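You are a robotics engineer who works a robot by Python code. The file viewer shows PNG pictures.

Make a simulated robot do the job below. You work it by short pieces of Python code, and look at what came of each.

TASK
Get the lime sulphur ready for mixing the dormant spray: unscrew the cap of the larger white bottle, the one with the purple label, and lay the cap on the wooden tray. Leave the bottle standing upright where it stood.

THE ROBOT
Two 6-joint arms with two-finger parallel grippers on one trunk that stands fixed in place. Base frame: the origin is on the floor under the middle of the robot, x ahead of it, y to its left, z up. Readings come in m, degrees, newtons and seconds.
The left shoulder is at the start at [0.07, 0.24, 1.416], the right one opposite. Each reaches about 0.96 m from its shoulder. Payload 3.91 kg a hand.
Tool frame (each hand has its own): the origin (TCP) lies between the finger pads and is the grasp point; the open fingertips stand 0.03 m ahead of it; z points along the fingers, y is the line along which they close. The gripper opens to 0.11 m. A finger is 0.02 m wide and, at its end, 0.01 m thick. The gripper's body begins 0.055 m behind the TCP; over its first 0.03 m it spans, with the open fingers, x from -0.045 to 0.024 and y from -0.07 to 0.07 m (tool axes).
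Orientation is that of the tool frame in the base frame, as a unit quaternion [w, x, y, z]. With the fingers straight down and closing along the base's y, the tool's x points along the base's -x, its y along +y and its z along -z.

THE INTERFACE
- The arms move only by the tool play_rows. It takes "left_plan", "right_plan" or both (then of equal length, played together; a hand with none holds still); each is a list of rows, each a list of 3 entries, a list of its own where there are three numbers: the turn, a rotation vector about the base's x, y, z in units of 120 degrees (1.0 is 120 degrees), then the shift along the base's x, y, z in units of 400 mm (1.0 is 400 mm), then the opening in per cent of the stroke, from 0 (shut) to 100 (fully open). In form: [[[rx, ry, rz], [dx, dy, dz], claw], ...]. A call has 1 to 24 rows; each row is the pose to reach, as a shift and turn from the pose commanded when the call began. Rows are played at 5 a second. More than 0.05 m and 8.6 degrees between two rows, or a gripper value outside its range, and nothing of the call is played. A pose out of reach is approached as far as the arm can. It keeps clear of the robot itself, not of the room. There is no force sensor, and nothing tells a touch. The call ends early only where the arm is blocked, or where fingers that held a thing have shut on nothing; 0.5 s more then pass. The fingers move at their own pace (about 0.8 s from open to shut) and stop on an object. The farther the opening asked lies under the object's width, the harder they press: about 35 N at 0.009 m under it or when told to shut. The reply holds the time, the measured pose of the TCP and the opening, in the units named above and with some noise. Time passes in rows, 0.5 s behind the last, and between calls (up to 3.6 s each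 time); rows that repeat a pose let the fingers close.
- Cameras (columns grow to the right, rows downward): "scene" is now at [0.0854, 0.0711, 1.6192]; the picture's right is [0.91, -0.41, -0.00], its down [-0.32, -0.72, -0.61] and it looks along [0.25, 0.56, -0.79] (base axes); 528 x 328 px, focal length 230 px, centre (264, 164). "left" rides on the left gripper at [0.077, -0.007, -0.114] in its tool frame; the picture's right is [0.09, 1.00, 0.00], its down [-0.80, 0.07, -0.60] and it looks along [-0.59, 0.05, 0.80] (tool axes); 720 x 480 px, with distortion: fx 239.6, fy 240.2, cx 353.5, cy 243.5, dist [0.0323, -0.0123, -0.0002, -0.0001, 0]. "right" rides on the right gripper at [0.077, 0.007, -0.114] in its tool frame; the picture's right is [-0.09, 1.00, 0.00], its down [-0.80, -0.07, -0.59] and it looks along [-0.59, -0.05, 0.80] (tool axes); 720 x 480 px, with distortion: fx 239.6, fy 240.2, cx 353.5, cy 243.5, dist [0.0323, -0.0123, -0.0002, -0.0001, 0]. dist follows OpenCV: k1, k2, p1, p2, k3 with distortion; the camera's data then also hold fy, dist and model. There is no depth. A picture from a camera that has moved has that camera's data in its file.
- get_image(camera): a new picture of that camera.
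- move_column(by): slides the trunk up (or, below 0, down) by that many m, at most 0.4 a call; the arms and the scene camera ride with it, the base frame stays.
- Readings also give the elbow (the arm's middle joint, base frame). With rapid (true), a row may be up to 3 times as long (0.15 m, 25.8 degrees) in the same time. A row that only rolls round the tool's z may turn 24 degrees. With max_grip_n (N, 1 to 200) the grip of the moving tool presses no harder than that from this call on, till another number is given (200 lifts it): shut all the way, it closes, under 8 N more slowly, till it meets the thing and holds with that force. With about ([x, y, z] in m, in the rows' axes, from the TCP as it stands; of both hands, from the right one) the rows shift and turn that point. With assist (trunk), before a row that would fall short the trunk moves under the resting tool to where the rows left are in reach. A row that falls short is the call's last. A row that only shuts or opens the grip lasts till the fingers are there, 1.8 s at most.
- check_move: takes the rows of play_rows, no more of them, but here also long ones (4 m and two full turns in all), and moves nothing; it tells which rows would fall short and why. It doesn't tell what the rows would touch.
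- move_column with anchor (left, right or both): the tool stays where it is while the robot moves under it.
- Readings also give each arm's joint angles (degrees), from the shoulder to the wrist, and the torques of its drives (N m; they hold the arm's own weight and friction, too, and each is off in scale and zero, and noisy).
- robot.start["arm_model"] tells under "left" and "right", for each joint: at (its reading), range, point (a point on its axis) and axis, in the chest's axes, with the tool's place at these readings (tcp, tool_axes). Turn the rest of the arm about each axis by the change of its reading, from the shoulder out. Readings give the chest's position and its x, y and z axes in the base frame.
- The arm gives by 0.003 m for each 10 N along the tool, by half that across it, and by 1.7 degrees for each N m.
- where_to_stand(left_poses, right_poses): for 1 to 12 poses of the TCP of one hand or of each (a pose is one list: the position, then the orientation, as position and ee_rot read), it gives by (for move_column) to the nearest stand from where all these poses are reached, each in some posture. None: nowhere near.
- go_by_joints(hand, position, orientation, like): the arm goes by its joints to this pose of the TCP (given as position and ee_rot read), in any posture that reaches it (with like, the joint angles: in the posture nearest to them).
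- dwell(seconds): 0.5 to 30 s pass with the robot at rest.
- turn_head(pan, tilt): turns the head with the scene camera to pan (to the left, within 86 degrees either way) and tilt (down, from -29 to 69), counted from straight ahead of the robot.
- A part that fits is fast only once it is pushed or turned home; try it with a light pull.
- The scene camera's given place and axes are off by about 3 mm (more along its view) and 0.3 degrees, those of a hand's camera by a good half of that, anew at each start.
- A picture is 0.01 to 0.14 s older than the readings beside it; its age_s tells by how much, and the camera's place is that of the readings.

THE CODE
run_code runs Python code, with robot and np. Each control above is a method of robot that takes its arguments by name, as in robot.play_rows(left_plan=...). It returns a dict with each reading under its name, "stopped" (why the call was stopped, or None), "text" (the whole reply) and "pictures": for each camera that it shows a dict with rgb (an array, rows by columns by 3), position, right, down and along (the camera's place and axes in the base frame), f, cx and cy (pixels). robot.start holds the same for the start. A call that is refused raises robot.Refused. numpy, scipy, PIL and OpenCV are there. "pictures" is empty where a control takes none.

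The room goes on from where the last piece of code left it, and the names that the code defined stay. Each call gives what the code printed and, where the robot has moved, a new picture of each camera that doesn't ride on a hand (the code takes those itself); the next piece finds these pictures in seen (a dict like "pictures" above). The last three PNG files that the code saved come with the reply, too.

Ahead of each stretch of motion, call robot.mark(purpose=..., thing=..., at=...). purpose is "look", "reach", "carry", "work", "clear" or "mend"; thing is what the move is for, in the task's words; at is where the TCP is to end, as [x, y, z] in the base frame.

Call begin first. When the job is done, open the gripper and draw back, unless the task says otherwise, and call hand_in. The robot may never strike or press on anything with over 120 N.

Request:
begin()

```text
The code runs in /workdir/runs/start0.
t: 0.0
left_position: [0.4381, 0.5384, 1.1923]
left_ee_rot: [-0.001, 0.0, 1.0, -0.001]
left_opening: 0.1103
left_joint angles: [0.5, 83.2, 0.0, 111.1, 83.8, -92.8, 20.9]
left_joint torques: [12.98, 15.5, -0.3, 0.01, -0.09, -0.26, 0.01]
left_elbow: [0.0899, 0.646, 1.369]
right_position: [0.7256, -0.2394, 1.1016]
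right_ee_rot: [-0.001, 0.0, 1.0, -0.001]
right_opening: 0.11
right_joint angles: [48.0, 0.1, 0.0, 67.7, 0.1, -115.5, 0.0]
right_joint torques: [36.34, 2.9, 0.47, 5.7, 0.67, -0.26, -0.12]
right_elbow: [0.3876, -0.2454, 1.1567]
trunk travel left (down, up): [-0.911, 0.029]
chest position: [0.0041, 0.0022, 1.4149]
chest axes: [[1.0, 0.0, -0.003], [0.0, 1.0, -0.0015], [0.003, 0.0015, 1.0]]
head pan, tilt: [66.0, 52.0]
at 0 s; pictures: scene
```

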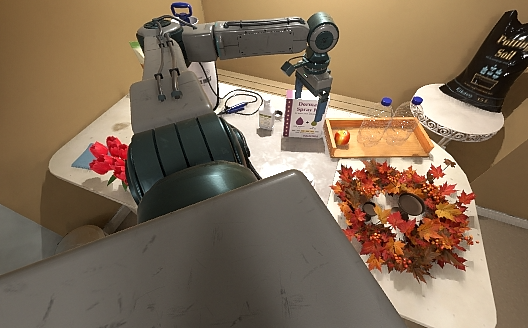

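```python
from PIL import Image
import json
def save(p,name,s=1):
    im=Image.fromarray(np.asarray(p['rgb']).astype(np.uint8))
    if s!=1: im=im.resize((int(im.width*s),int(im.height*s)),Image.LANCZOS)
    im.save(name)
print({k:v for k,v in robot.start.items() if k not in('pictures',)})
P0={}
for c in ['scene','left','right']:
    r=robot.get_image(camera=c); p=r['pictures'][c]; P0[c]=p
    save(p,c+'.png',3 if c=='scene' else 2)
    print({k:v for k,v in p.items() if k!='rgb'})
```

```text
{'stopped': None, 'text': 't: 0.0\nleft_position: [0.4381, 0.5384, 1.1923]\nleft_ee_rot: [-0.001, 0.0, 1.0, -0.001]\nleft_opening: 0.1103\nleft_joint angles: [0.5, 83.2, 0.0, 111.1, 83.8, -92.8, 20.9]\nleft_joint torques: [12.98, 15.5, -0.3, 0.01, -0.09, -0.26, 0.01]\nleft_elbow: [0.0899, 0.646, 1.369]\nright_position: [0.7256, -0.2394, 1.1016]\nright_ee_rot: [-0.001, 0.0, 1.0, -0.001]\nright_opening: 0.11\nright_joint angles: [48.0, 0.1, 0.0, 67.7, 0.1, -115.5, 0.0]\nright_joint torques: [36.34, 2.9, 0.47, 5.7, 0.67, -0.26, -0.12]\nright_elbow: [0.3876, -0.2454, 1.1567]\ntrunk travel left (down, up): [-0.911, 0.029]\nchest position: [0.0041, 0.0022, 1.4149]\nchest axes: [[1.0, 0.0, -0.003], [0.0, 1.0, -0.0015], [0.003, 0.0015, 1.0]]\nhead pan, tilt: [66.0, 52.0]', 't': 0.0, 'left_position': [0.4381, 0.5384, 1.1923], 'left_ee_rot': [-0.001, 0.0, 1.0, -0.001], 'left_opening': 0.1103, 'left_joint angles': [0.5, 83.2, 0.0, 111.1, 83.8, -92.8, 20.9], 'left_joint torques': [12.98, 15.5, -0.3, 0.01, -0.09, -0.26, 0.01], 'left_elbow': [0.0899, 0.646, 1.369], 'right_position': [0.7256, -0.2394, 1.1016], 'right_ee_rot': [-0.001, 0.0, 1.0, -0.001], 'right_opening': 0.11, 'right_joint angles': [48.0, 0.1, 0.0, 67.7, 0.1, -115.5, 0.0], 'right_joint torques': [36.34, 2.9, 0.47, 5.7, 0.67, -0.26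, -0.12], 'right_elbow': [0.3876, -0.2454, 1.1567], 'trunk travel left (down, up)': [-0.911, 0.029], 'chest position': [0.0041, 0.0022, 1.4149], 'chest axes': [[1.0, 0.0, -0.003], [0.0, 1.0, -0.0015], [0.003, 0.0015, 1.0]], 'head pan, tilt': [66.0, 52.0], 'arm_model': {'left': {'at': [0.53, 83.19, 0.0, 111.09, 83.78, -92.84, 20.92], 'range': [[-66.0, 170.0], [-23.0, 147.0], [0.0, 0.0], [2.0, 144.0], [-164.0, 164.0], [-115.0, 115.0], [-172.0, 172.0]], 'point': [[0.0658, 0.1636, 0.0011], [0.0658, 0.2378, 0.0013], [0.066, 0.36, -0.0131], [0.0864, 0.645, -0.0465], [0.201, 0.6224, -0.0424], [0.4293, 0.5349, -0.0293], [0.4296, 0.535, -0.0843]], 'axis': [[0.0, -1.0, -0.0015], [0.9999, 0.0, 0.0122], [0.0, 0.0, 0.0], [0.0121, -0.1171, -0.993], [-0.9324, 0.3573, -0.0535], [-0.3577, -0.9338, -0.0034], [-0.0049, -0.0017, 1.0]], 'slides': [False, False, False, False, False, False, False], 'tcp': [0.4302, 0.5352, -0.2193], 'tool_axes': [[-1.0, 0.0006, -0.0049], [0.0006, 1.0, 0.0017], [0.0049, 0.0017, -1.0]]}, 'right': {'at': [47.99, 0.07, 0.0, 67.74, 0.09, -115.54, 0.02], 'range': [[-66.0, 170.0], [-23.0, 147.0], [0.0, 0.0], [2.0, 144.0], [-164.0, 164.0], [-115.0, 115.0], [-172.0, 172.0]], 'point': [[0.0658, -0.168, 0.0006], [0.0658, -0.2422, 0.0005], [0.1574, -0.2422, -0.0815], [0.3846, -0.2423, -0.2581], [0.4969, -0.2424, -0.2258], [0.7171, -0.2427, -0.1188], [0.7175, -0.2426, -0.1738]], 'axis': [[0.0, -1.0, -0.0015], [-0.6671, 0.0011, -0.745], [0.0, 0.0, 0.0], [-0.0009, -1.0, -0.0007], [0.8996, -0.0011, 0.4368], [-0.0002, -1.0, -0.0022], [0.0064, 0.0021, -1.0]], 'slides': [False, False, False, False, False, False, False], 'tcp': [0.7184, -0.2423, -0.3088], 'tool_axes': [[-1.0, 0.0006, -0.0064], [0.0006, 1.0, 0.0022], [0.0064, 0.0021, -1.0]]}}}
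{'position': array([0.0854, 0.0711, 1.6192]), 'right': array([ 0.9135, -0.4068, -0.0021]), 'down': array([-0.3225, -0.7211, -0.6132]), 'along': array([ 0.248 ,  0.5608, -0.7899]), 'f': 230.0, 'cx': 264.0, 'cy': 164.0, 'age_s': 0.052}
{'position': array([0.3599, 0.5309, 1.3047]), 'right': array([-0.0879,  0.9961, -0.0011]), 'down': array([0.8001, 0.0712, 0.5956]), 'along': array([ 0.5935,  0.0515, -0.8032]), 'f': 239.6, 'cx': 353.5, 'cy': 243.5, 'fy': 240.2, 'dist': array([ 0.0323, -0.0123, -0.0002, -0.0001,  0.    ]), 'model': 'radial', 'age_s': 0.029}
{'position': array([ 0.6492, -0.2336,  1.2168]), 'right': array([ 8.890e-02,  9.961e-01, -5.000e-04]), 'down': array([ 0.8006, -0.0711,  0.595 ]), 'along': array([ 0.5926, -0.0532, -0.8037]), 'f': 239.6, 'cx': 353.5, 'cy': 243.5, 'fy': 240.2, 'dist': array([ 0.0323, -0.0123, -0.0002, -0.0001,  0.    ]), 'model': 'radial', 'age_s': 0.041}
at 0 s; pictures: scene.png, left.png, right.png
```

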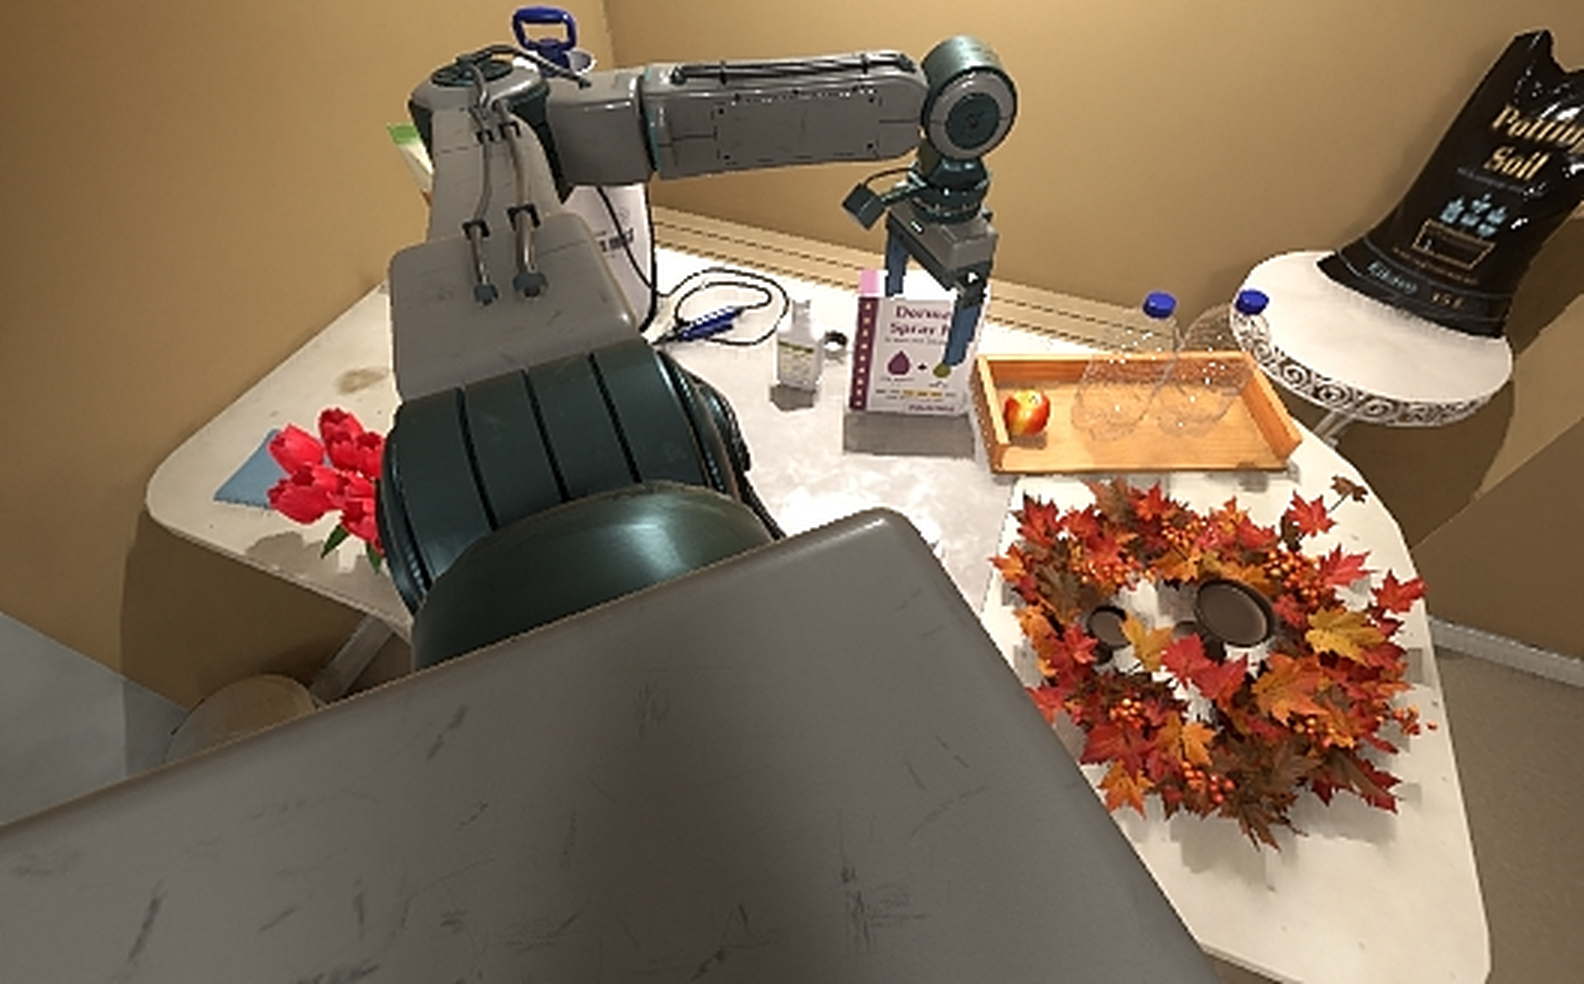

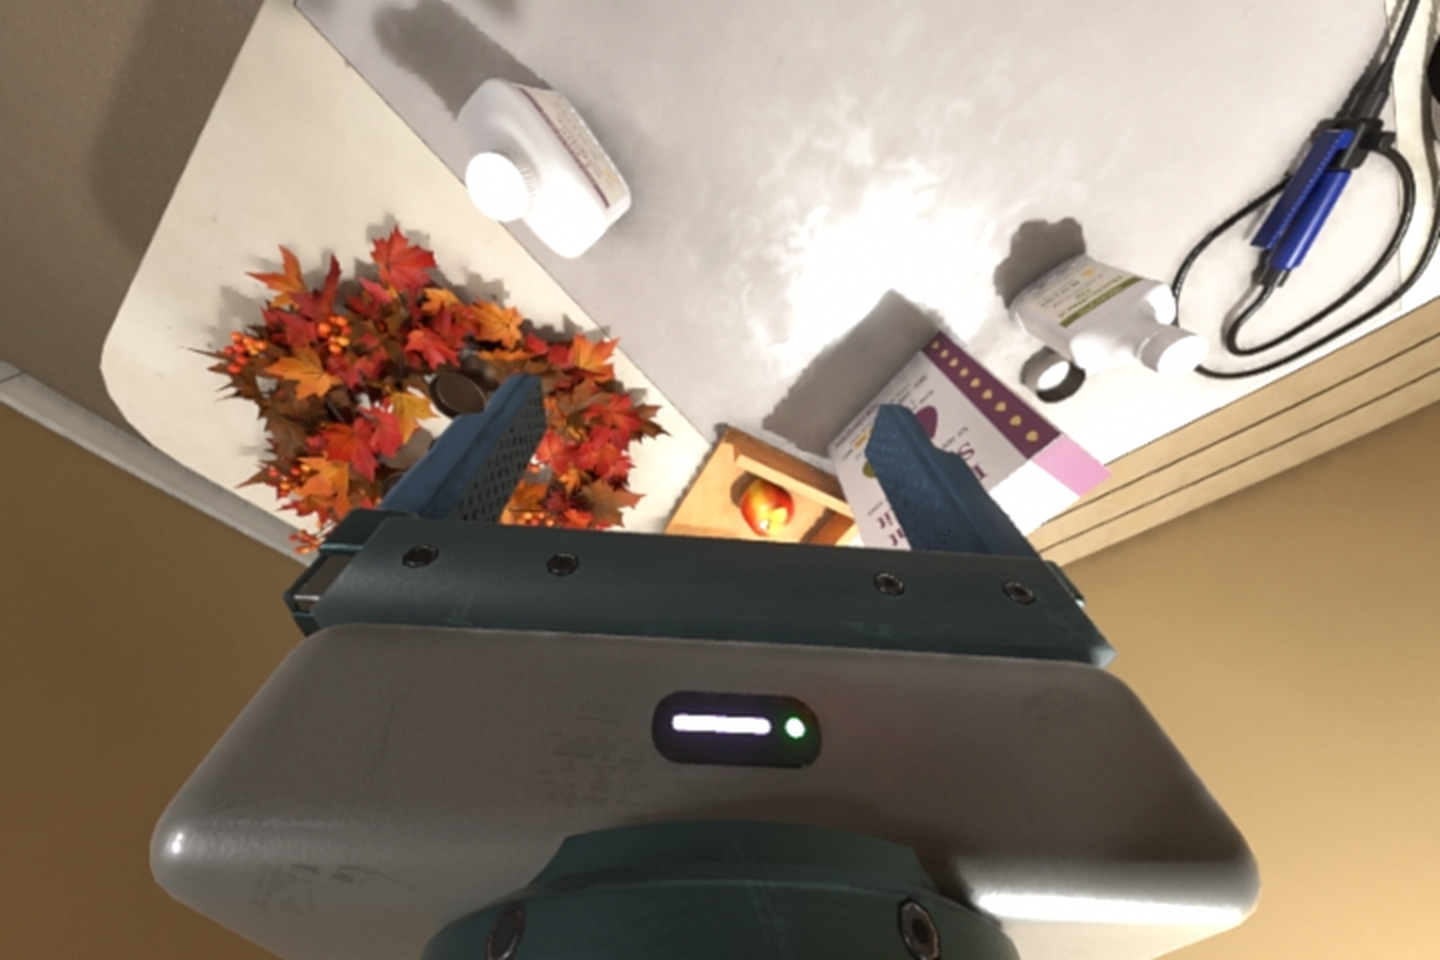

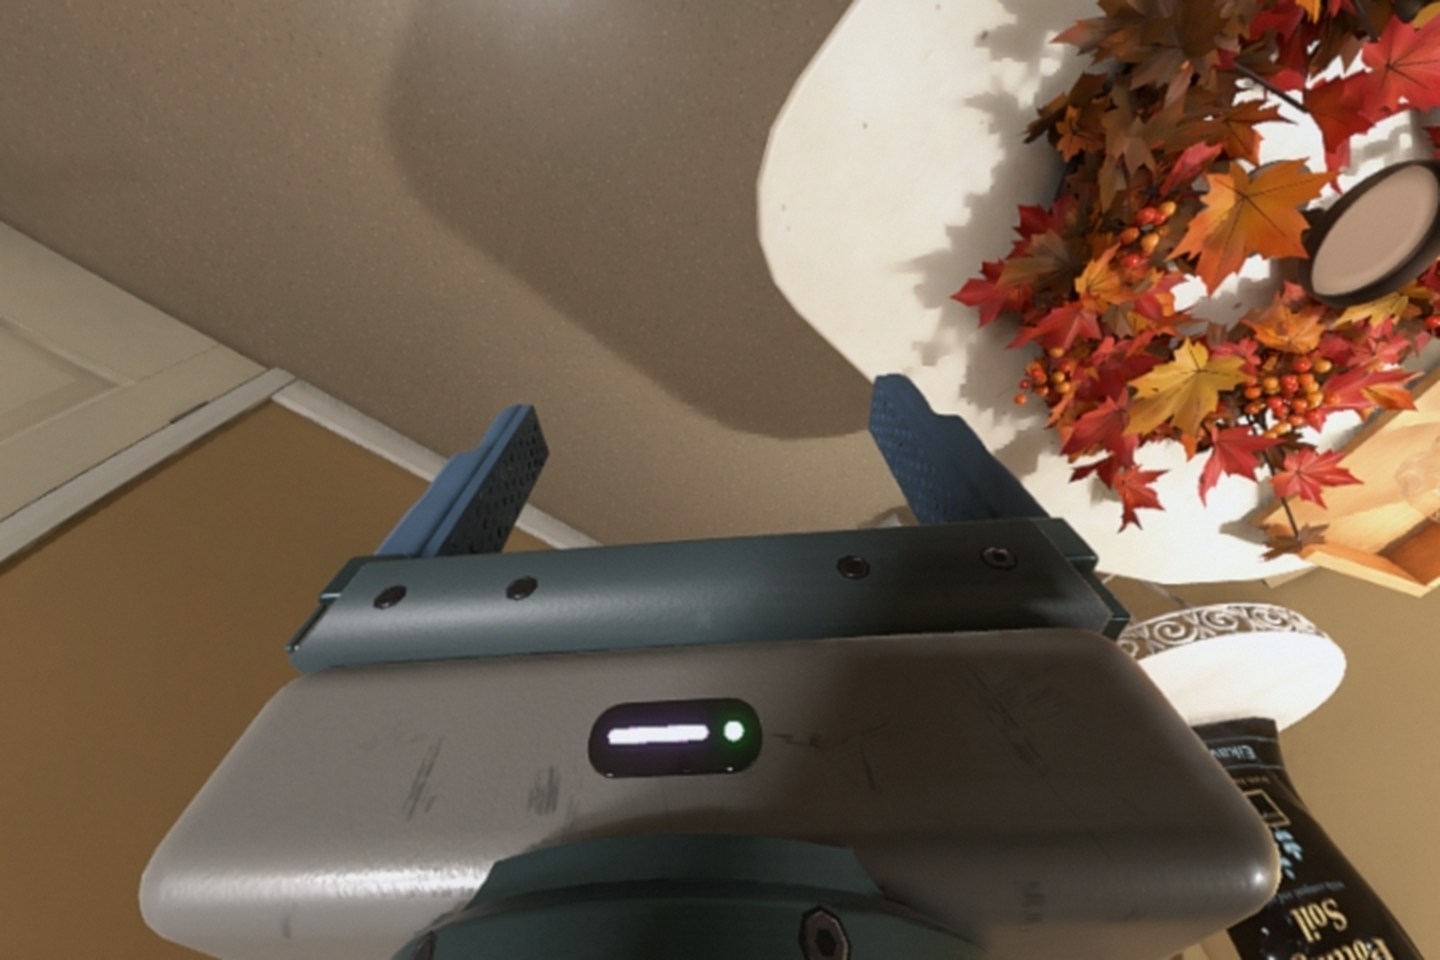

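```python
import cv2
from scipy.spatial.transform import Rotation as R
def ray(p,u,v):
    fx=p['f']; fy=p.get('fy',fx)
    if 'dist' in p:
        K=np.array([[fx,0,p['cx']],[0,fy,p['cy']],[0,0,1]])
        x,y=cv2.undistortPointsIter(np.array([[[u,v]]],float),K,np.array(p['dist'],float),None,None,(3,100,1e-9))[0,0]
    else: x=(u-p['cx'])/fx; y=(v-p['cy'])/fy
    d=x*np.array(p['right'])+y*np.array(p['down'])+np.array(p['along'])
    return np.array(p['position']),d/np.linalg.norm(d)
def proj(p,X):
    X=np.atleast_2d(X)-np.array(p['position'])
    c=np.stack([X@np.array(p['right']),X@np.array(p['down']),X@np.array(p['along'])],1)
    fx=p['f']; fy=p.get('fy',fx)
    K=np.array([[fx,0,p['cx']],[0,fy,p['cy']],[0,0,1]])
    return cv2.projectPoints(c,np.zeros(3),np.zeros(3),K,np.array(p.get('dist',np.zeros(5)),float))[0][:,0]
def tri(*rs):
    A=np.zeros((3,3));b=np.zeros(3)
    for o,d in rs:
        M=np.eye(3)-np.outer(d,d);A+=M;b+=M@o
    X=np.linalg.solve(A,b)
    return X.round(4),[round(float(np.linalg.norm(np.cross(X-o,d))),4) for o,d in rs]
def onz(p,u,v,z):
    o,d=ray(p,u,v); return (o+d*(z-o[2])/d[2]).round(4)
S,L,Rr=P0['scene'],P0['left'],P0['right']
def s3(u,v): return ray(S,(u+.5)/3-.5,(v+.5)/3-.5)
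def l2(u,v): return ray(L,(u+.5)/2-.5,(v+.5)/2-.5)
print('apple',tri(s3(1026,411),l2(767,508)))
print('small cap',tri(s3(801,303),l2(1182,352)))
print('box bottom-left',tri(s3(849,408),l2(939,331)))
print('box top-left',tri(s3(859,293),l2(1062,431)))
print('tray corner',tri(s3(994,472),l2(727,427)))
def crop(p,box,s,name):
    im=Image.fromarray(np.asarray(p['rgb']).astype(np.uint8)).crop(box)
    im.resize((im.width*s,im.height*s),Image.BICUBIC).save(name)
crop(L,(180,0,360,150),6,'a.png')
```

```text
apple (array([0.7536, 0.6442, 0.8105]), [0.0015, 0.0015])
small cap (array([0.4734, 0.9191, 0.9246]), [0.0029, 0.0029])
box bottom-left (array([0.5159, 0.8022, 0.7713]), [0.0013, 0.0013])
box top-left (array([0.4954, 0.77  , 1.0337]), [0.0, 0.0])
tray corner (array([0.6591, 0.5811, 0.7711]), [0.0017, 0.0017])
at 0 s; pictures: a.png
```

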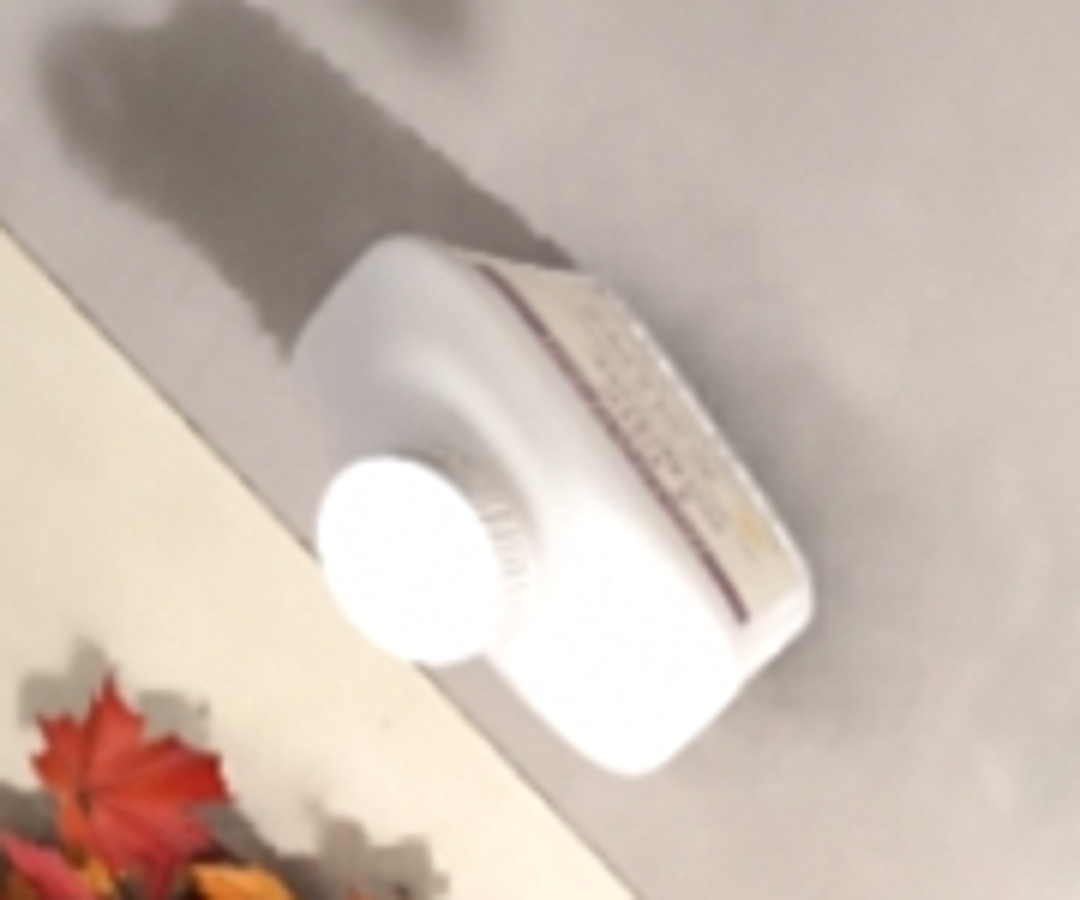

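```python
def c6(u,v): return 180+(u+.5)/6-.5,(v+.5)/6-.5
for uv in [(590,275),(700,420),(812,595)]: print(onz(L,*c6(*uv),0.772))
for z in [0.93,0.96,0.99,1.02]:
    print(z,onz(L,*c6(410,560),z),onz(L,*c6(317,540),z),onz(L,*c6(503,580),z), proj(S,onz(L,*c6(410,560),z)))
for uv in [(265,0),(105,350),(297,5),(710,440)]: print('table',onz(L,uv[0]/2,uv[1]/2,0.77))
for uv in [(1200,945),(1490,970),(410,640),(150,510)]: print('table',onz(S,uv[0]/3,uv[1]/3,0.77))
```

```text
[0.3485 0.4004 0.772 ]
[0.3787 0.4295 0.772 ]
[0.4199 0.4621 0.772 ]
0.93 [0.4039 0.3949 0.93  ] [0.4021 0.3755 0.93  ] [0.4057 0.4146 0.93  ] [[309.90868449 188.6890823 ]]
0.96 [0.4004 0.4058 0.96  ] [0.3987 0.3879 0.96  ] [0.402  0.4239 0.96  ] [[308.73569075 181.92042685]]
0.99 [0.3969 0.4166 0.99  ] [0.3954 0.4004 0.99  ] [0.3984 0.4332 0.99  ] [[307.52169587 174.84893354]]
1.02 [0.3933 0.4275 1.02  ] [0.392  0.4128 1.02  ] [0.3947 0.4425 1.02  ] [[306.20546661 167.41581743]]
table [0.3128 0.1778 0.77  ]
table [ 0.6241 -0.1288  0.77  ]
table [0.3139 0.202  0.77  ]
table [0.6794 0.5624 0.77  ]
table [ 0.4955 -0.0379  0.77  ]
table [ 0.7475 -0.1733  0.77  ]
table [-0.2163  0.6537  0.77  ]
table [-0.5593  1.0434  0.77  ]
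at 0 s; pictures: none, as the robot has not moved
```

```python
robot.mark(purpose="look",thing="larger white bottle with the purple label",at=[0.4381,0.5384,1.1923])
r=robot.turn_head(pan=28,tilt=55)
print(r['text'])
S1=robot.get_image(camera='scene')['pictures']['scene']
print({k:v for k,v in S1.items() if k!='rgb'})
save(S1,'scene.png',3)
print(proj(S1,[0.4,0.405,0.96]))
```

```text
t: 1.4
left_position: [0.4383, 0.5381, 1.1925]
left_ee_rot: [-0.001, 0.0, 1.0, -0.001]
left_opening: 0.1103
left_joint angles: [1.1, 82.5, 0.0, 111.0, 83.4, -93.7, 20.9]
left_joint torques: [13.42, 15.78, -0.53, 0.33, -0.08, -0.31, 0.04]
left_elbow: [0.0918, 0.6457, 1.3616]
right_position: [0.7251, -0.2397, 1.1014]
right_ee_rot: [-0.001, 0.0, 1.0, -0.001]
right_opening: 0.11
right_joint angles: [47.9, 0.1, 0.0, 67.8, 0.0, -115.6, 0.0]
right_joint torques: [36.27, 2.78, 1.23, 5.75, 0.7, -0.18, -0.04]
right_elbow: [0.3876, -0.2454, 1.1567]
trunk travel left (down, up): [-0.911, 0.029]
chest position: [0.0041, 0.0022, 1.4149]
chest axes: [[1.0, 0.0, -0.003], [0.0, 1.0, -0.0016], [0.003, 0.0016, 1.0]]
head pan, tilt: [27.9, 55.0]
{'position': array([0.1185, 0.0363, 1.6153]), 'right': array([ 0.4687, -0.8834,  0.    ]), 'down': array([-0.7254, -0.3849, -0.5707]), 'along': array([ 0.5041,  0.2675, -0.8212]), 'f': 230.0, 'cx': 264.0, 'cy': 164.0, 'age_s': 0.026}
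[[206.76448425 172.23128766]]
at 1 s; pictures: scene, scene.png
```

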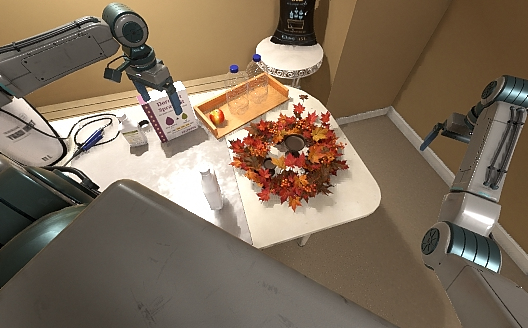

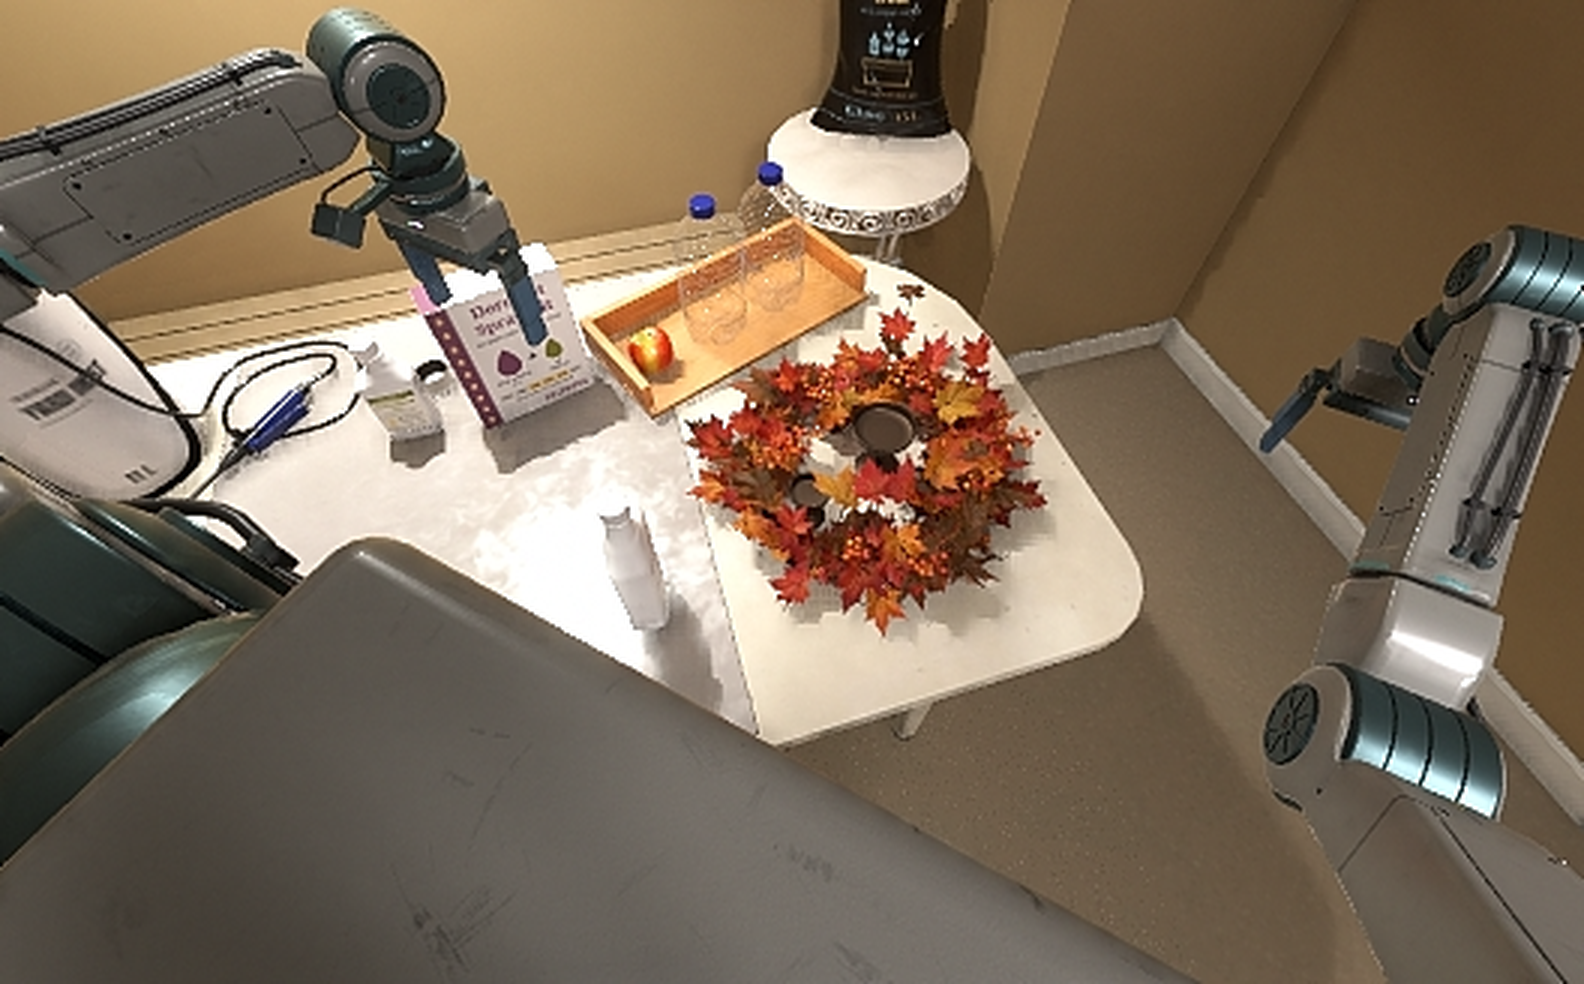

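```python
def avg(cam,n=6):
    ps=[robot.get_image(camera=cam)['pictures'][cam] for _ in range(n)]
    p=dict(ps[0]); p['rgb']=np.mean([np.asarray(q['rgb'],float) for q in ps],0)
    for k in ['position','right','down','along']: p[k]=np.mean([q[k] for q in ps],0)
    return p
S1=avg('scene',4); L1=avg('left',3)
def cropg(p,box,s,name,g=1,pts=None):
    a=(np.clip(np.asarray(p['rgb'],float)/255,0,1)**g*255).astype(np.uint8)
    im=Image.fromarray(a).crop(box); im=np.array(im.resize((im.width*s,im.height*s),Image.BICUBIC))
    if pts is not None:
        for u,v in proj(p,np.array(pts,float)):
            if abs(u)<5000 and abs(v)<5000: cv2.circle(im,(int(round((u-box[0]+.5)*s-.5)),int(round((v-box[1]+.5)*s-.5))),2,(0,200,0),-1)
    Image.fromarray(im).save(name)
cropg(S1,(180,150,250,220),14,'a.png',2.5)
cropg(S1,(180,45,310,150),9,'b.png')
```

```text
at 1 s; pictures: a.png, b.png
```

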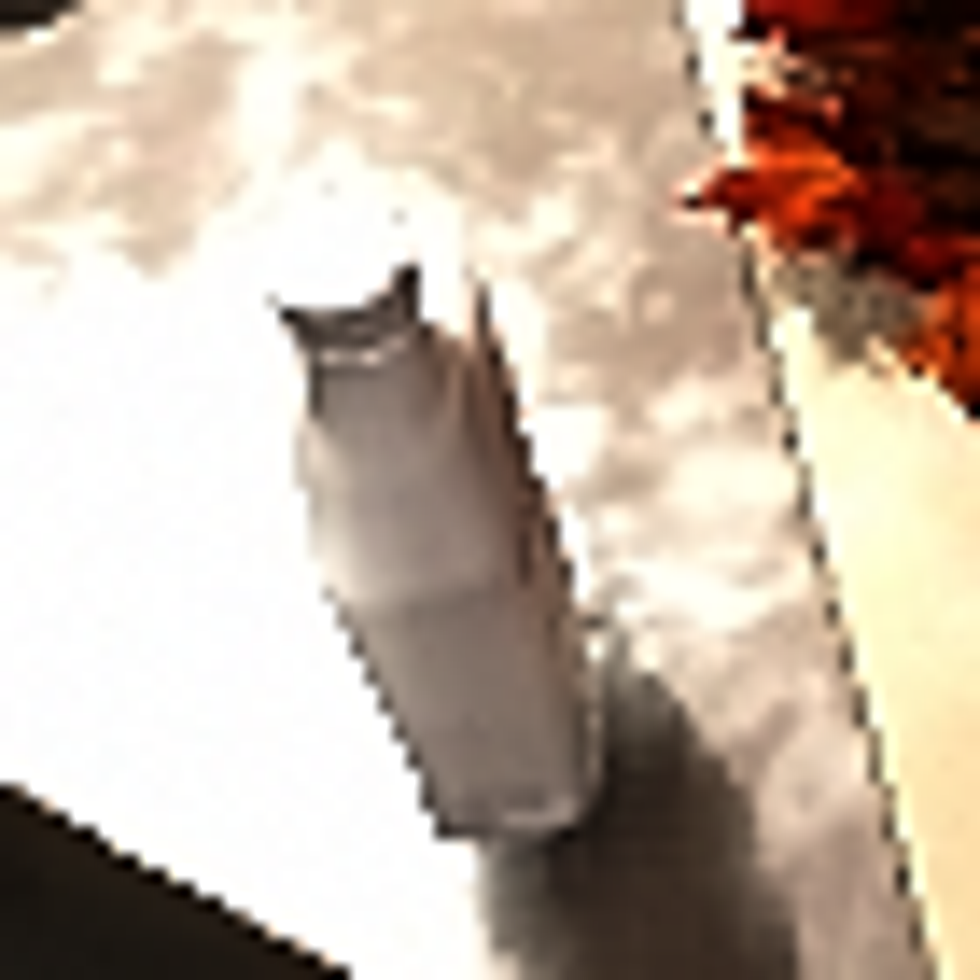

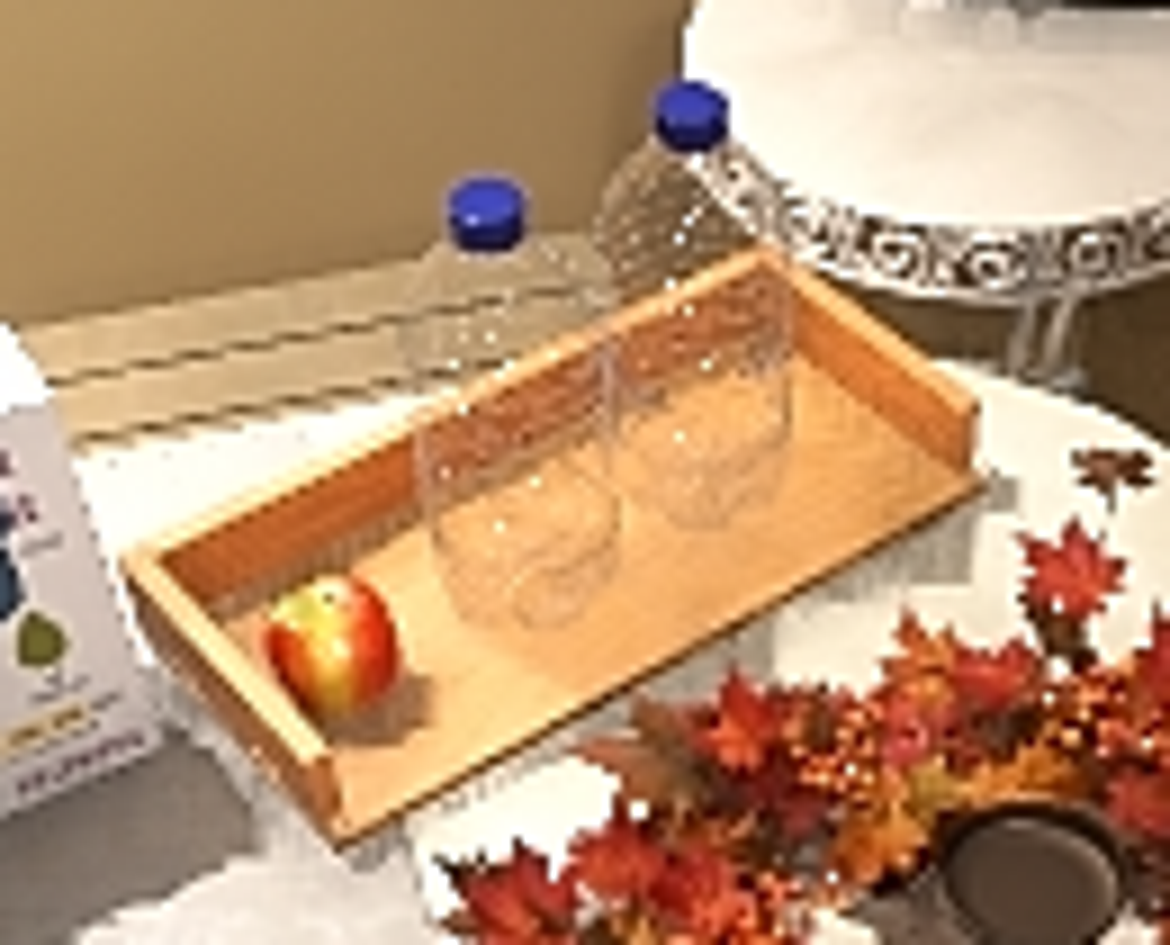

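```python
def cc(box,s): return lambda u,v:(box[0]+(u+.5)/s-.5,box[1]+(v+.5)/s-.5)
ca=cc((180,150),14); cb=cc((180,45),9)
print('cap',tri(ray(S1,*ca(338,255)),ray(L,*c6(410,560))))
for uv in [(440,835),(575,825),(510,838),(600,780)]: print('foot',onz(S1,*ca(*uv),0.772))
for uv in [(340,838),(985,480),(225,620),(790,350),(500,700),(600,660),(800,520)]: print('tray',uv,onz(S1,*cb(*uv),0.78))
print('pet1',tri(ray(S1,*cb(487,200)),s3(1160,299)), onz(S1,*cb(530,560),0.78))
print('pet2',tri(ray(S1,*cb(692,102)),s3(1253,297)), onz(S1,*cb(710,470),0.78))
print('apple',tri(ray(S1,*cb(332,643)),l2(767,508)))
print('wall top',tri(ray(S1,*cb(322,757)),l2(735,447)))
print('wreath cup',tri(ray(S1,885/3,427/3),ray(Rr,1375/2,232/2)))
print('wreath leaf tip',tri(ray(S1,884/3,636/3),l2(181,349)))
print('red leaf',tri(ray(S1,793/3,583/3),l2(402,258)))
print('orange leaf',tri(ray(S1,903/3,540/3),l2(303,370)))
print('orange leaf2',tri(ray(S1,757/3,527/3),l2(497,322)))
print('orange leaf3',tri(ray(S1,710/3,490/3),l2(588,354)))
print('red leaf3',tri(ray(S1,714/3,436/3),l2(630,412)))
print('red leaf mid',tri(ray(S1,873/3,481/3),l2(378,424)))
print('cup2',tri(ray(S1,808/3,492/3),l2(458,394)))
print('corner',onz(S1,760/3,742/3,0.77),onz(S1,1110/3,640/3,0.77))
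# top view
def topview(p,z,x0=0.0,x1=1.3,y0=-0.3,y1=1.1,res=0.0015):
    xs=np.arange(x1,x0,-res); ys=np.arange(y1,y0,-res)
    X,Y=np.meshgrid(xs,ys,indexing='ij')
    uv=proj(p,np.stack([X.ravel(),Y.ravel(),np.full(X.size,z)],1)).reshape(*X.shape,2).astype(np.float32)
    im=cv2.remap(np.asarray(p['rgb']).astype(np.uint8),uv[...,0],uv[...,1],cv2.INTER_CUBIC)
    for x in np.arange(np.ceil(x0*10)/10,x1,0.1):
        r_=int((x1-x)/res); cv2.line(im,(0,r_),(im.shape[1],r_),(0,160,255),1); cv2.putText(im,'%.1f'%x,(2,r_-2),0,0.45,(0,255,0),1)
    for y in np.arange(np.ceil(y0*10)/10,y1,0.1):
        c_=int((y1-y)/res); cv2.line(im,(c_,0),(c_,im.shape[0]),(0,160,255),1); cv2.putText(im,'%.1f'%y,(c_+2,12),0,0.45,(0,255,0),1)
    return im
Image.fromarray(topview(S1,0.775)).save('a.png')
```

```text
cap (array([0.3992, 0.4129, 0.9812]), [0.0013, 0.0013])
foot [0.3476 0.3937 0.772 ]
foot [0.3678 0.362  0.772 ]
foot [0.356  0.3759 0.772 ]
foot [0.3826 0.3634 0.772 ]
tray (340, 838) [0.6623 0.5787 0.78  ]
tray (985, 480) [1.089  0.3949 0.78  ]
tray (225, 620) [0.7697 0.7331 0.78  ]
tray (790, 350) [1.1469 0.56   0.78  ]
tray (500, 700) [0.7895 0.5578 0.78  ]
tray (600, 660) [0.8433 0.5243 0.78  ]
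tray (800, 520) [1.0031 0.4784 0.78  ]
pet1 (array([0.9735, 0.6605, 0.953 ]), [0.0001, 0.0001]) [0.8963 0.6038 0.78  ]
pet2 (array([1.0789, 0.589 , 0.974 ]), [0.001, 0.001]) [1.0181 0.5486 0.78  ]
apple (array([0.7573, 0.6451, 0.8079]), [0.0028, 0.0028])
wall top (array([0.6639, 0.5879, 0.8245]), [0.0093, 0.0093])
wreath cup (array([0.7499, 0.2191, 0.8477]), [0.0036, 0.0036])
wreath leaf tip (array([0.504 , 0.094 , 0.8766]), [0.0542, 0.0542])
red leaf (array([0.4946, 0.2368, 0.7831]), [0.0035, 0.0035])
orange leaf (array([0.6031, 0.1271, 0.8236]), [0.0017, 0.0017])
orange leaf2 (array([0.5469, 0.3213, 0.7883]), [0.0028, 0.0028])
orange leaf3 (array([0.5731, 0.4148, 0.7851]), [0.0016, 0.0016])
red leaf3 (array([0.6484, 0.4594, 0.7909]), [0.0108, 0.0108])
red leaf mid (array([0.653 , 0.1972, 0.8451]), [0.0055, 0.0055])
cup2 (array([0.619 , 0.2768, 0.8157]), [0.0008, 0.0008])
corner [0.299  0.1753 0.77  ] [ 0.6242 -0.1627  0.77  ]
at 1 s; pictures: a.png
```

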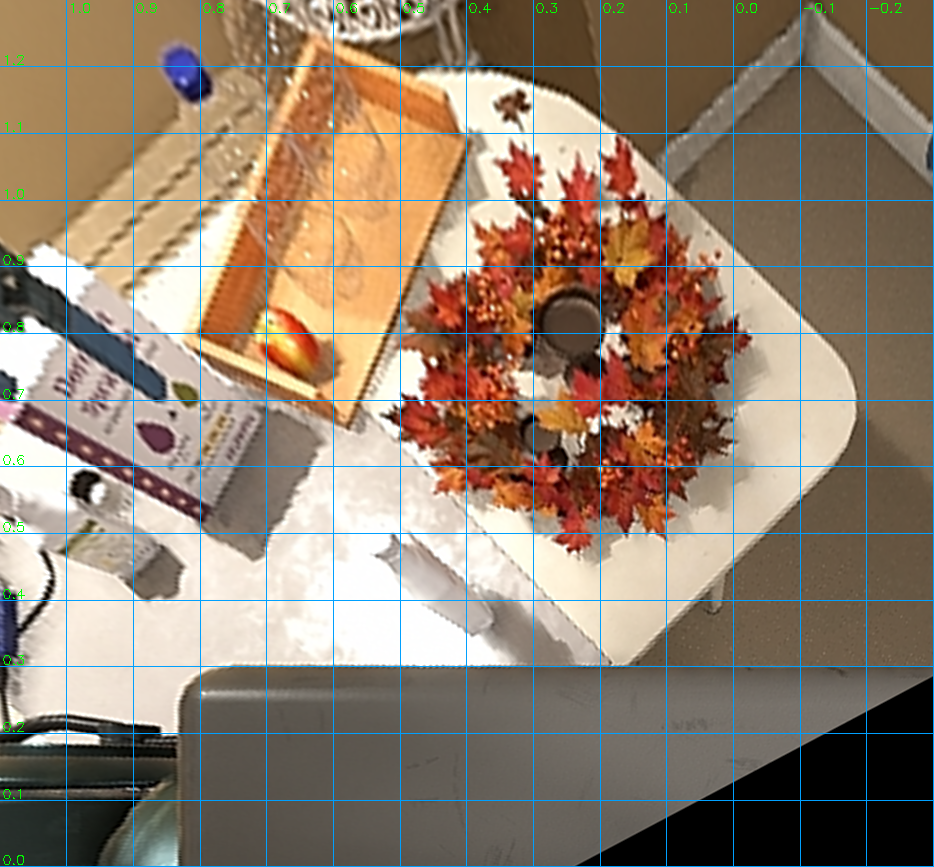

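```python
from scipy.optimize import least_squares
AM=robot.start['arm_model']
CH=np.array(robot.start['chest position']); CA=np.array(robot.start['chest axes']).T
def fk(h,q,dz=0,full=False):
    m=AM[h]; Rm=np.eye(3); t=np.zeros(3); pts=[]
    for i in range(7):
        p=np.array(m['point'][i]); pts.append(Rm@p+t)
        a=np.array(m['axis'][i])
        if not a.any(): continue
        Ri=R.from_rotvec(a/np.linalg.norm(a)*np.radians(q[i]-m['at'][i])).as_matrix()
        t=t+Rm@(p-Ri@p); Rm=Rm@Ri
    o=CH+[0,0,dz]
    P=o+CA@(Rm@np.array(m['tcp'])+t); M=CA@Rm@np.array(m['tool_axes']).T
    if full: return P,M,[o+CA@p for p in pts]
    return P,M
IDX=[0,1,3,4,5,6]
def ik(h,P,M,q0,dz=0):
    rg=np.array(AM[h]['range'])[IDX]
    def f(x):
        q=np.zeros(7);q[IDX]=x; p,m=fk(h,q,dz)
        return np.r_[(p-P)*5,R.from_matrix(m@M.T).as_rotvec()]
    s=least_squares(f,np.clip(np.array(q0,float)[IDX],rg[:,0]+.01,rg[:,1]-.01),bounds=(rg[:,0],rg[:,1]),max_nfev=60)
    q=np.zeros(7);q[IDX]=s.x
    return q.round(1),round(float(np.linalg.norm(s.fun)),4)
def iks(h,P,M,dz=0):
    out=[]
    for w in [(0,-60,0),(0,60,0),(90,60,90),(-90,60,-90),(90,-60,90),(-90,-60,-90),(90,60,-90),(-90,60,90),(90,-60,-90),(-90,-60,90)]:
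        q,e=ik(h,P,M,[10,5,0,70,*w],dz)
        if e<2e-3 and not any(np.abs(q-o).max()<3 for o in out): out.append(q)
    return out
def ori(az,pitch,camup=True):
    a,p=np.radians([az,pitch]); z=np.array([np.cos(a)*np.cos(p),np.sin(a)*np.cos(p),-np.sin(p)])
    y=np.array([-np.sin(a),np.cos(a),0.])*(-1 if camup else 1)
    return np.stack([np.cross(y,z),y,z],1)
def quat(M): x,y,z,w=R.from_matrix(M).as_quat(); return [float(w),float(x),float(y),float(z)]
def mat(q): return R.from_quat([q[1],q[2],q[3],q[0]]).as_matrix()
np.set_printoptions(suppress=True,linewidth=160,precision=4)
for az,pi in [(41,10),(90,0)]:
    print(robot.where_to_stand(right_poses=[[0.38,0.385,0.86]+quat(ori(az,pi))])['text'])
for cu in (True,False):
  for pi in (10,25):
    print('left grasp',cu,pi,iks('left',np.array([0.388,0.403,0.86]),ori(41,pi,cu)))
    print('left work',cu,pi,iks('left',np.array([0.59,-0.04,0.86]),ori(-30,pi,cu)))
print('right cap',iks('right',np.array([0.60,-0.05,0.985]),ori(0,90,False)))
print('right cap',iks('right',np.array([0.60,-0.05,1.04]),ori(0,90,False)))
print('right cap',iks('right',np.array([0.63,-0.07,1.05]),ori(0,90,False)))
# shoulder height
o,d=ray(S1,*ca(450,595)); u=np.array([np.cos(np.radians(41)),np.sin(np.radians(41)),0]); C=np.array([0.399,0.413,0])
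print(o+d*((-0.055-(o-C)@u)/(d@u)))
n=np.array([-u[1],u[0],0])
for uv in [(478,265),(745,620),(600,280),(808,585),(410,236),(735,700)]:
    o,d=ray(L,*c6(*uv)); X=o+d*((0.024-(o-C)@n)/(d@n)); print(uv,X,(X-C)@u)
a,b=onz(L,*c6(478,265),0.89),onz(L,*c6(745,620),0.89); print(np.degrees(np.arctan2(*(b-a)[1::-1])))
```

```text
by: None
by: None
left grasp True 10 [array([-24.9,   5.7,   0. ,  94.5, -92.7, -41.2, -70.4]), array([-24.9,   5.7,   0. ,  94.5,  87.3,  41.2, 109.6])]
left work True 10 [array([  1.2, -19.4,   0. ,  68.3,  89.2, -23.6,  64.4]), array([   1.2,  -19.4,    0. ,   68.3,  -90.7,   23.6, -115.6])]
left grasp True 25 [array([-25.7,   8.2,   0. , 102.7, -59.5, -42. , -98.3]), array([-25.7,   8.2,   0. , 102.7, 120.5,  42. ,  81.7])]
left work True 25 [array([  0.8, -22. ,   0. ,  75.7,  35.5, -26.4, 114. ]), array([   0.8,  -22. ,    0. ,   75.7, -144.5,   26.4,  -66.1])]
left grasp False 10 [array([-24.9,   5.8,   0. ,  94.5, -92.7, -41.2, 109.6]), array([-24.9,   5.8,   0. ,  94.5,  87.3,  41.2, -70.4])]
left work False 10 [array([   1.2,  -19.4,    0. ,   68.3,   89.2,  -23.6, -115.5]), array([  1.2, -19.4,   0. ,  68.3, -90.8,  23.6,  64.4])]
left grasp False 25 [array([-25.7,   8.2,   0. , 102.7, -59.5, -42. ,  81.7]), array([-25.7,   8.2,   0. , 102.7, 120.6,  42. , -98.3])]
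left work False 25 [array([  0.9, -22. ,   0. ,  75.7,  35.4, -26.4, -66. ]), array([   0.9,  -22. ,    0. ,   75.7, -144.5,   26.4,  114. ])]
right cap [array([  25.8,  -23. ,    0. ,   81. ,  -21.6, -107.5,    3.7])]
right cap []
right cap [array([  33.2,  -20.6,    0. ,   81.3,  -18.9, -115. ,    3.4])]
[0.3633 0.3702 0.9097]
(478, 265) [0.3515 0.4035 0.8851] -0.042016308651613765
(745, 620) [0.415  0.4587 0.8783] 0.04205715536688865
(600, 280) [0.3492 0.4015 0.7654] -0.04509848210520671
(808, 585) [0.4174 0.4608 0.7716] 0.04527081909624271
(410, 236) [0.349  0.4013 0.9205] -0.04538517985394807
(735, 700) [0.4232 0.4658 0.9374] 0.05293668183113854
41.98209817113927
at 1 s; pictures: scene
```

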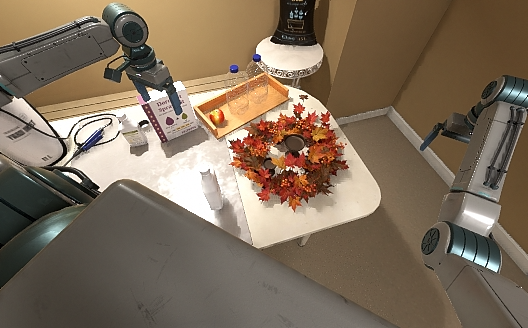

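```python
robot.mark(purpose="look",thing="table in front of the bottle and its free corner",at=[0.4381,0.5384,1.1923])
r=robot.turn_head(pan=3,tilt=54)
S2=avg('scene',4)
print({k:v for k,v in S2.items() if k!='rgb'})
save(S2,'scene.png',3)
Image.fromarray(topview(S2,0.77,x0=0.1,x1=0.9,y0=-0.3,y1=0.7,res=0.001)).save('a.png')
uv=proj(S2,[0.399,0.413,0.89])[0].astype(int); bx=(uv[0]-35,uv[1]-35,uv[0]+35,uv[1]+35); print(bx)
cropg(S2,bx,14,'b.png',2.5,[[0.399+0.017*np.cos(a),0.413+0.017*np.sin(a),0.981] for a in np.arange(0,6.28,.3)])
```

```text
{'position': array([0.1278, 0.0066, 1.6165]), 'right': array([ 0.0548, -0.9985,  0.0014]), 'down': array([-0.81  , -0.0453, -0.5847]), 'along': array([ 0.5839,  0.0309, -0.8113]), 'f': 230.0, 'cx': 264.0, 'cy': 164.0, 'age_s': 0.051}
(np.int64(110), np.int64(185), np.int64(180), np.int64(255))
at 3 s; pictures: scene, scene.png, a.png, b.png
```

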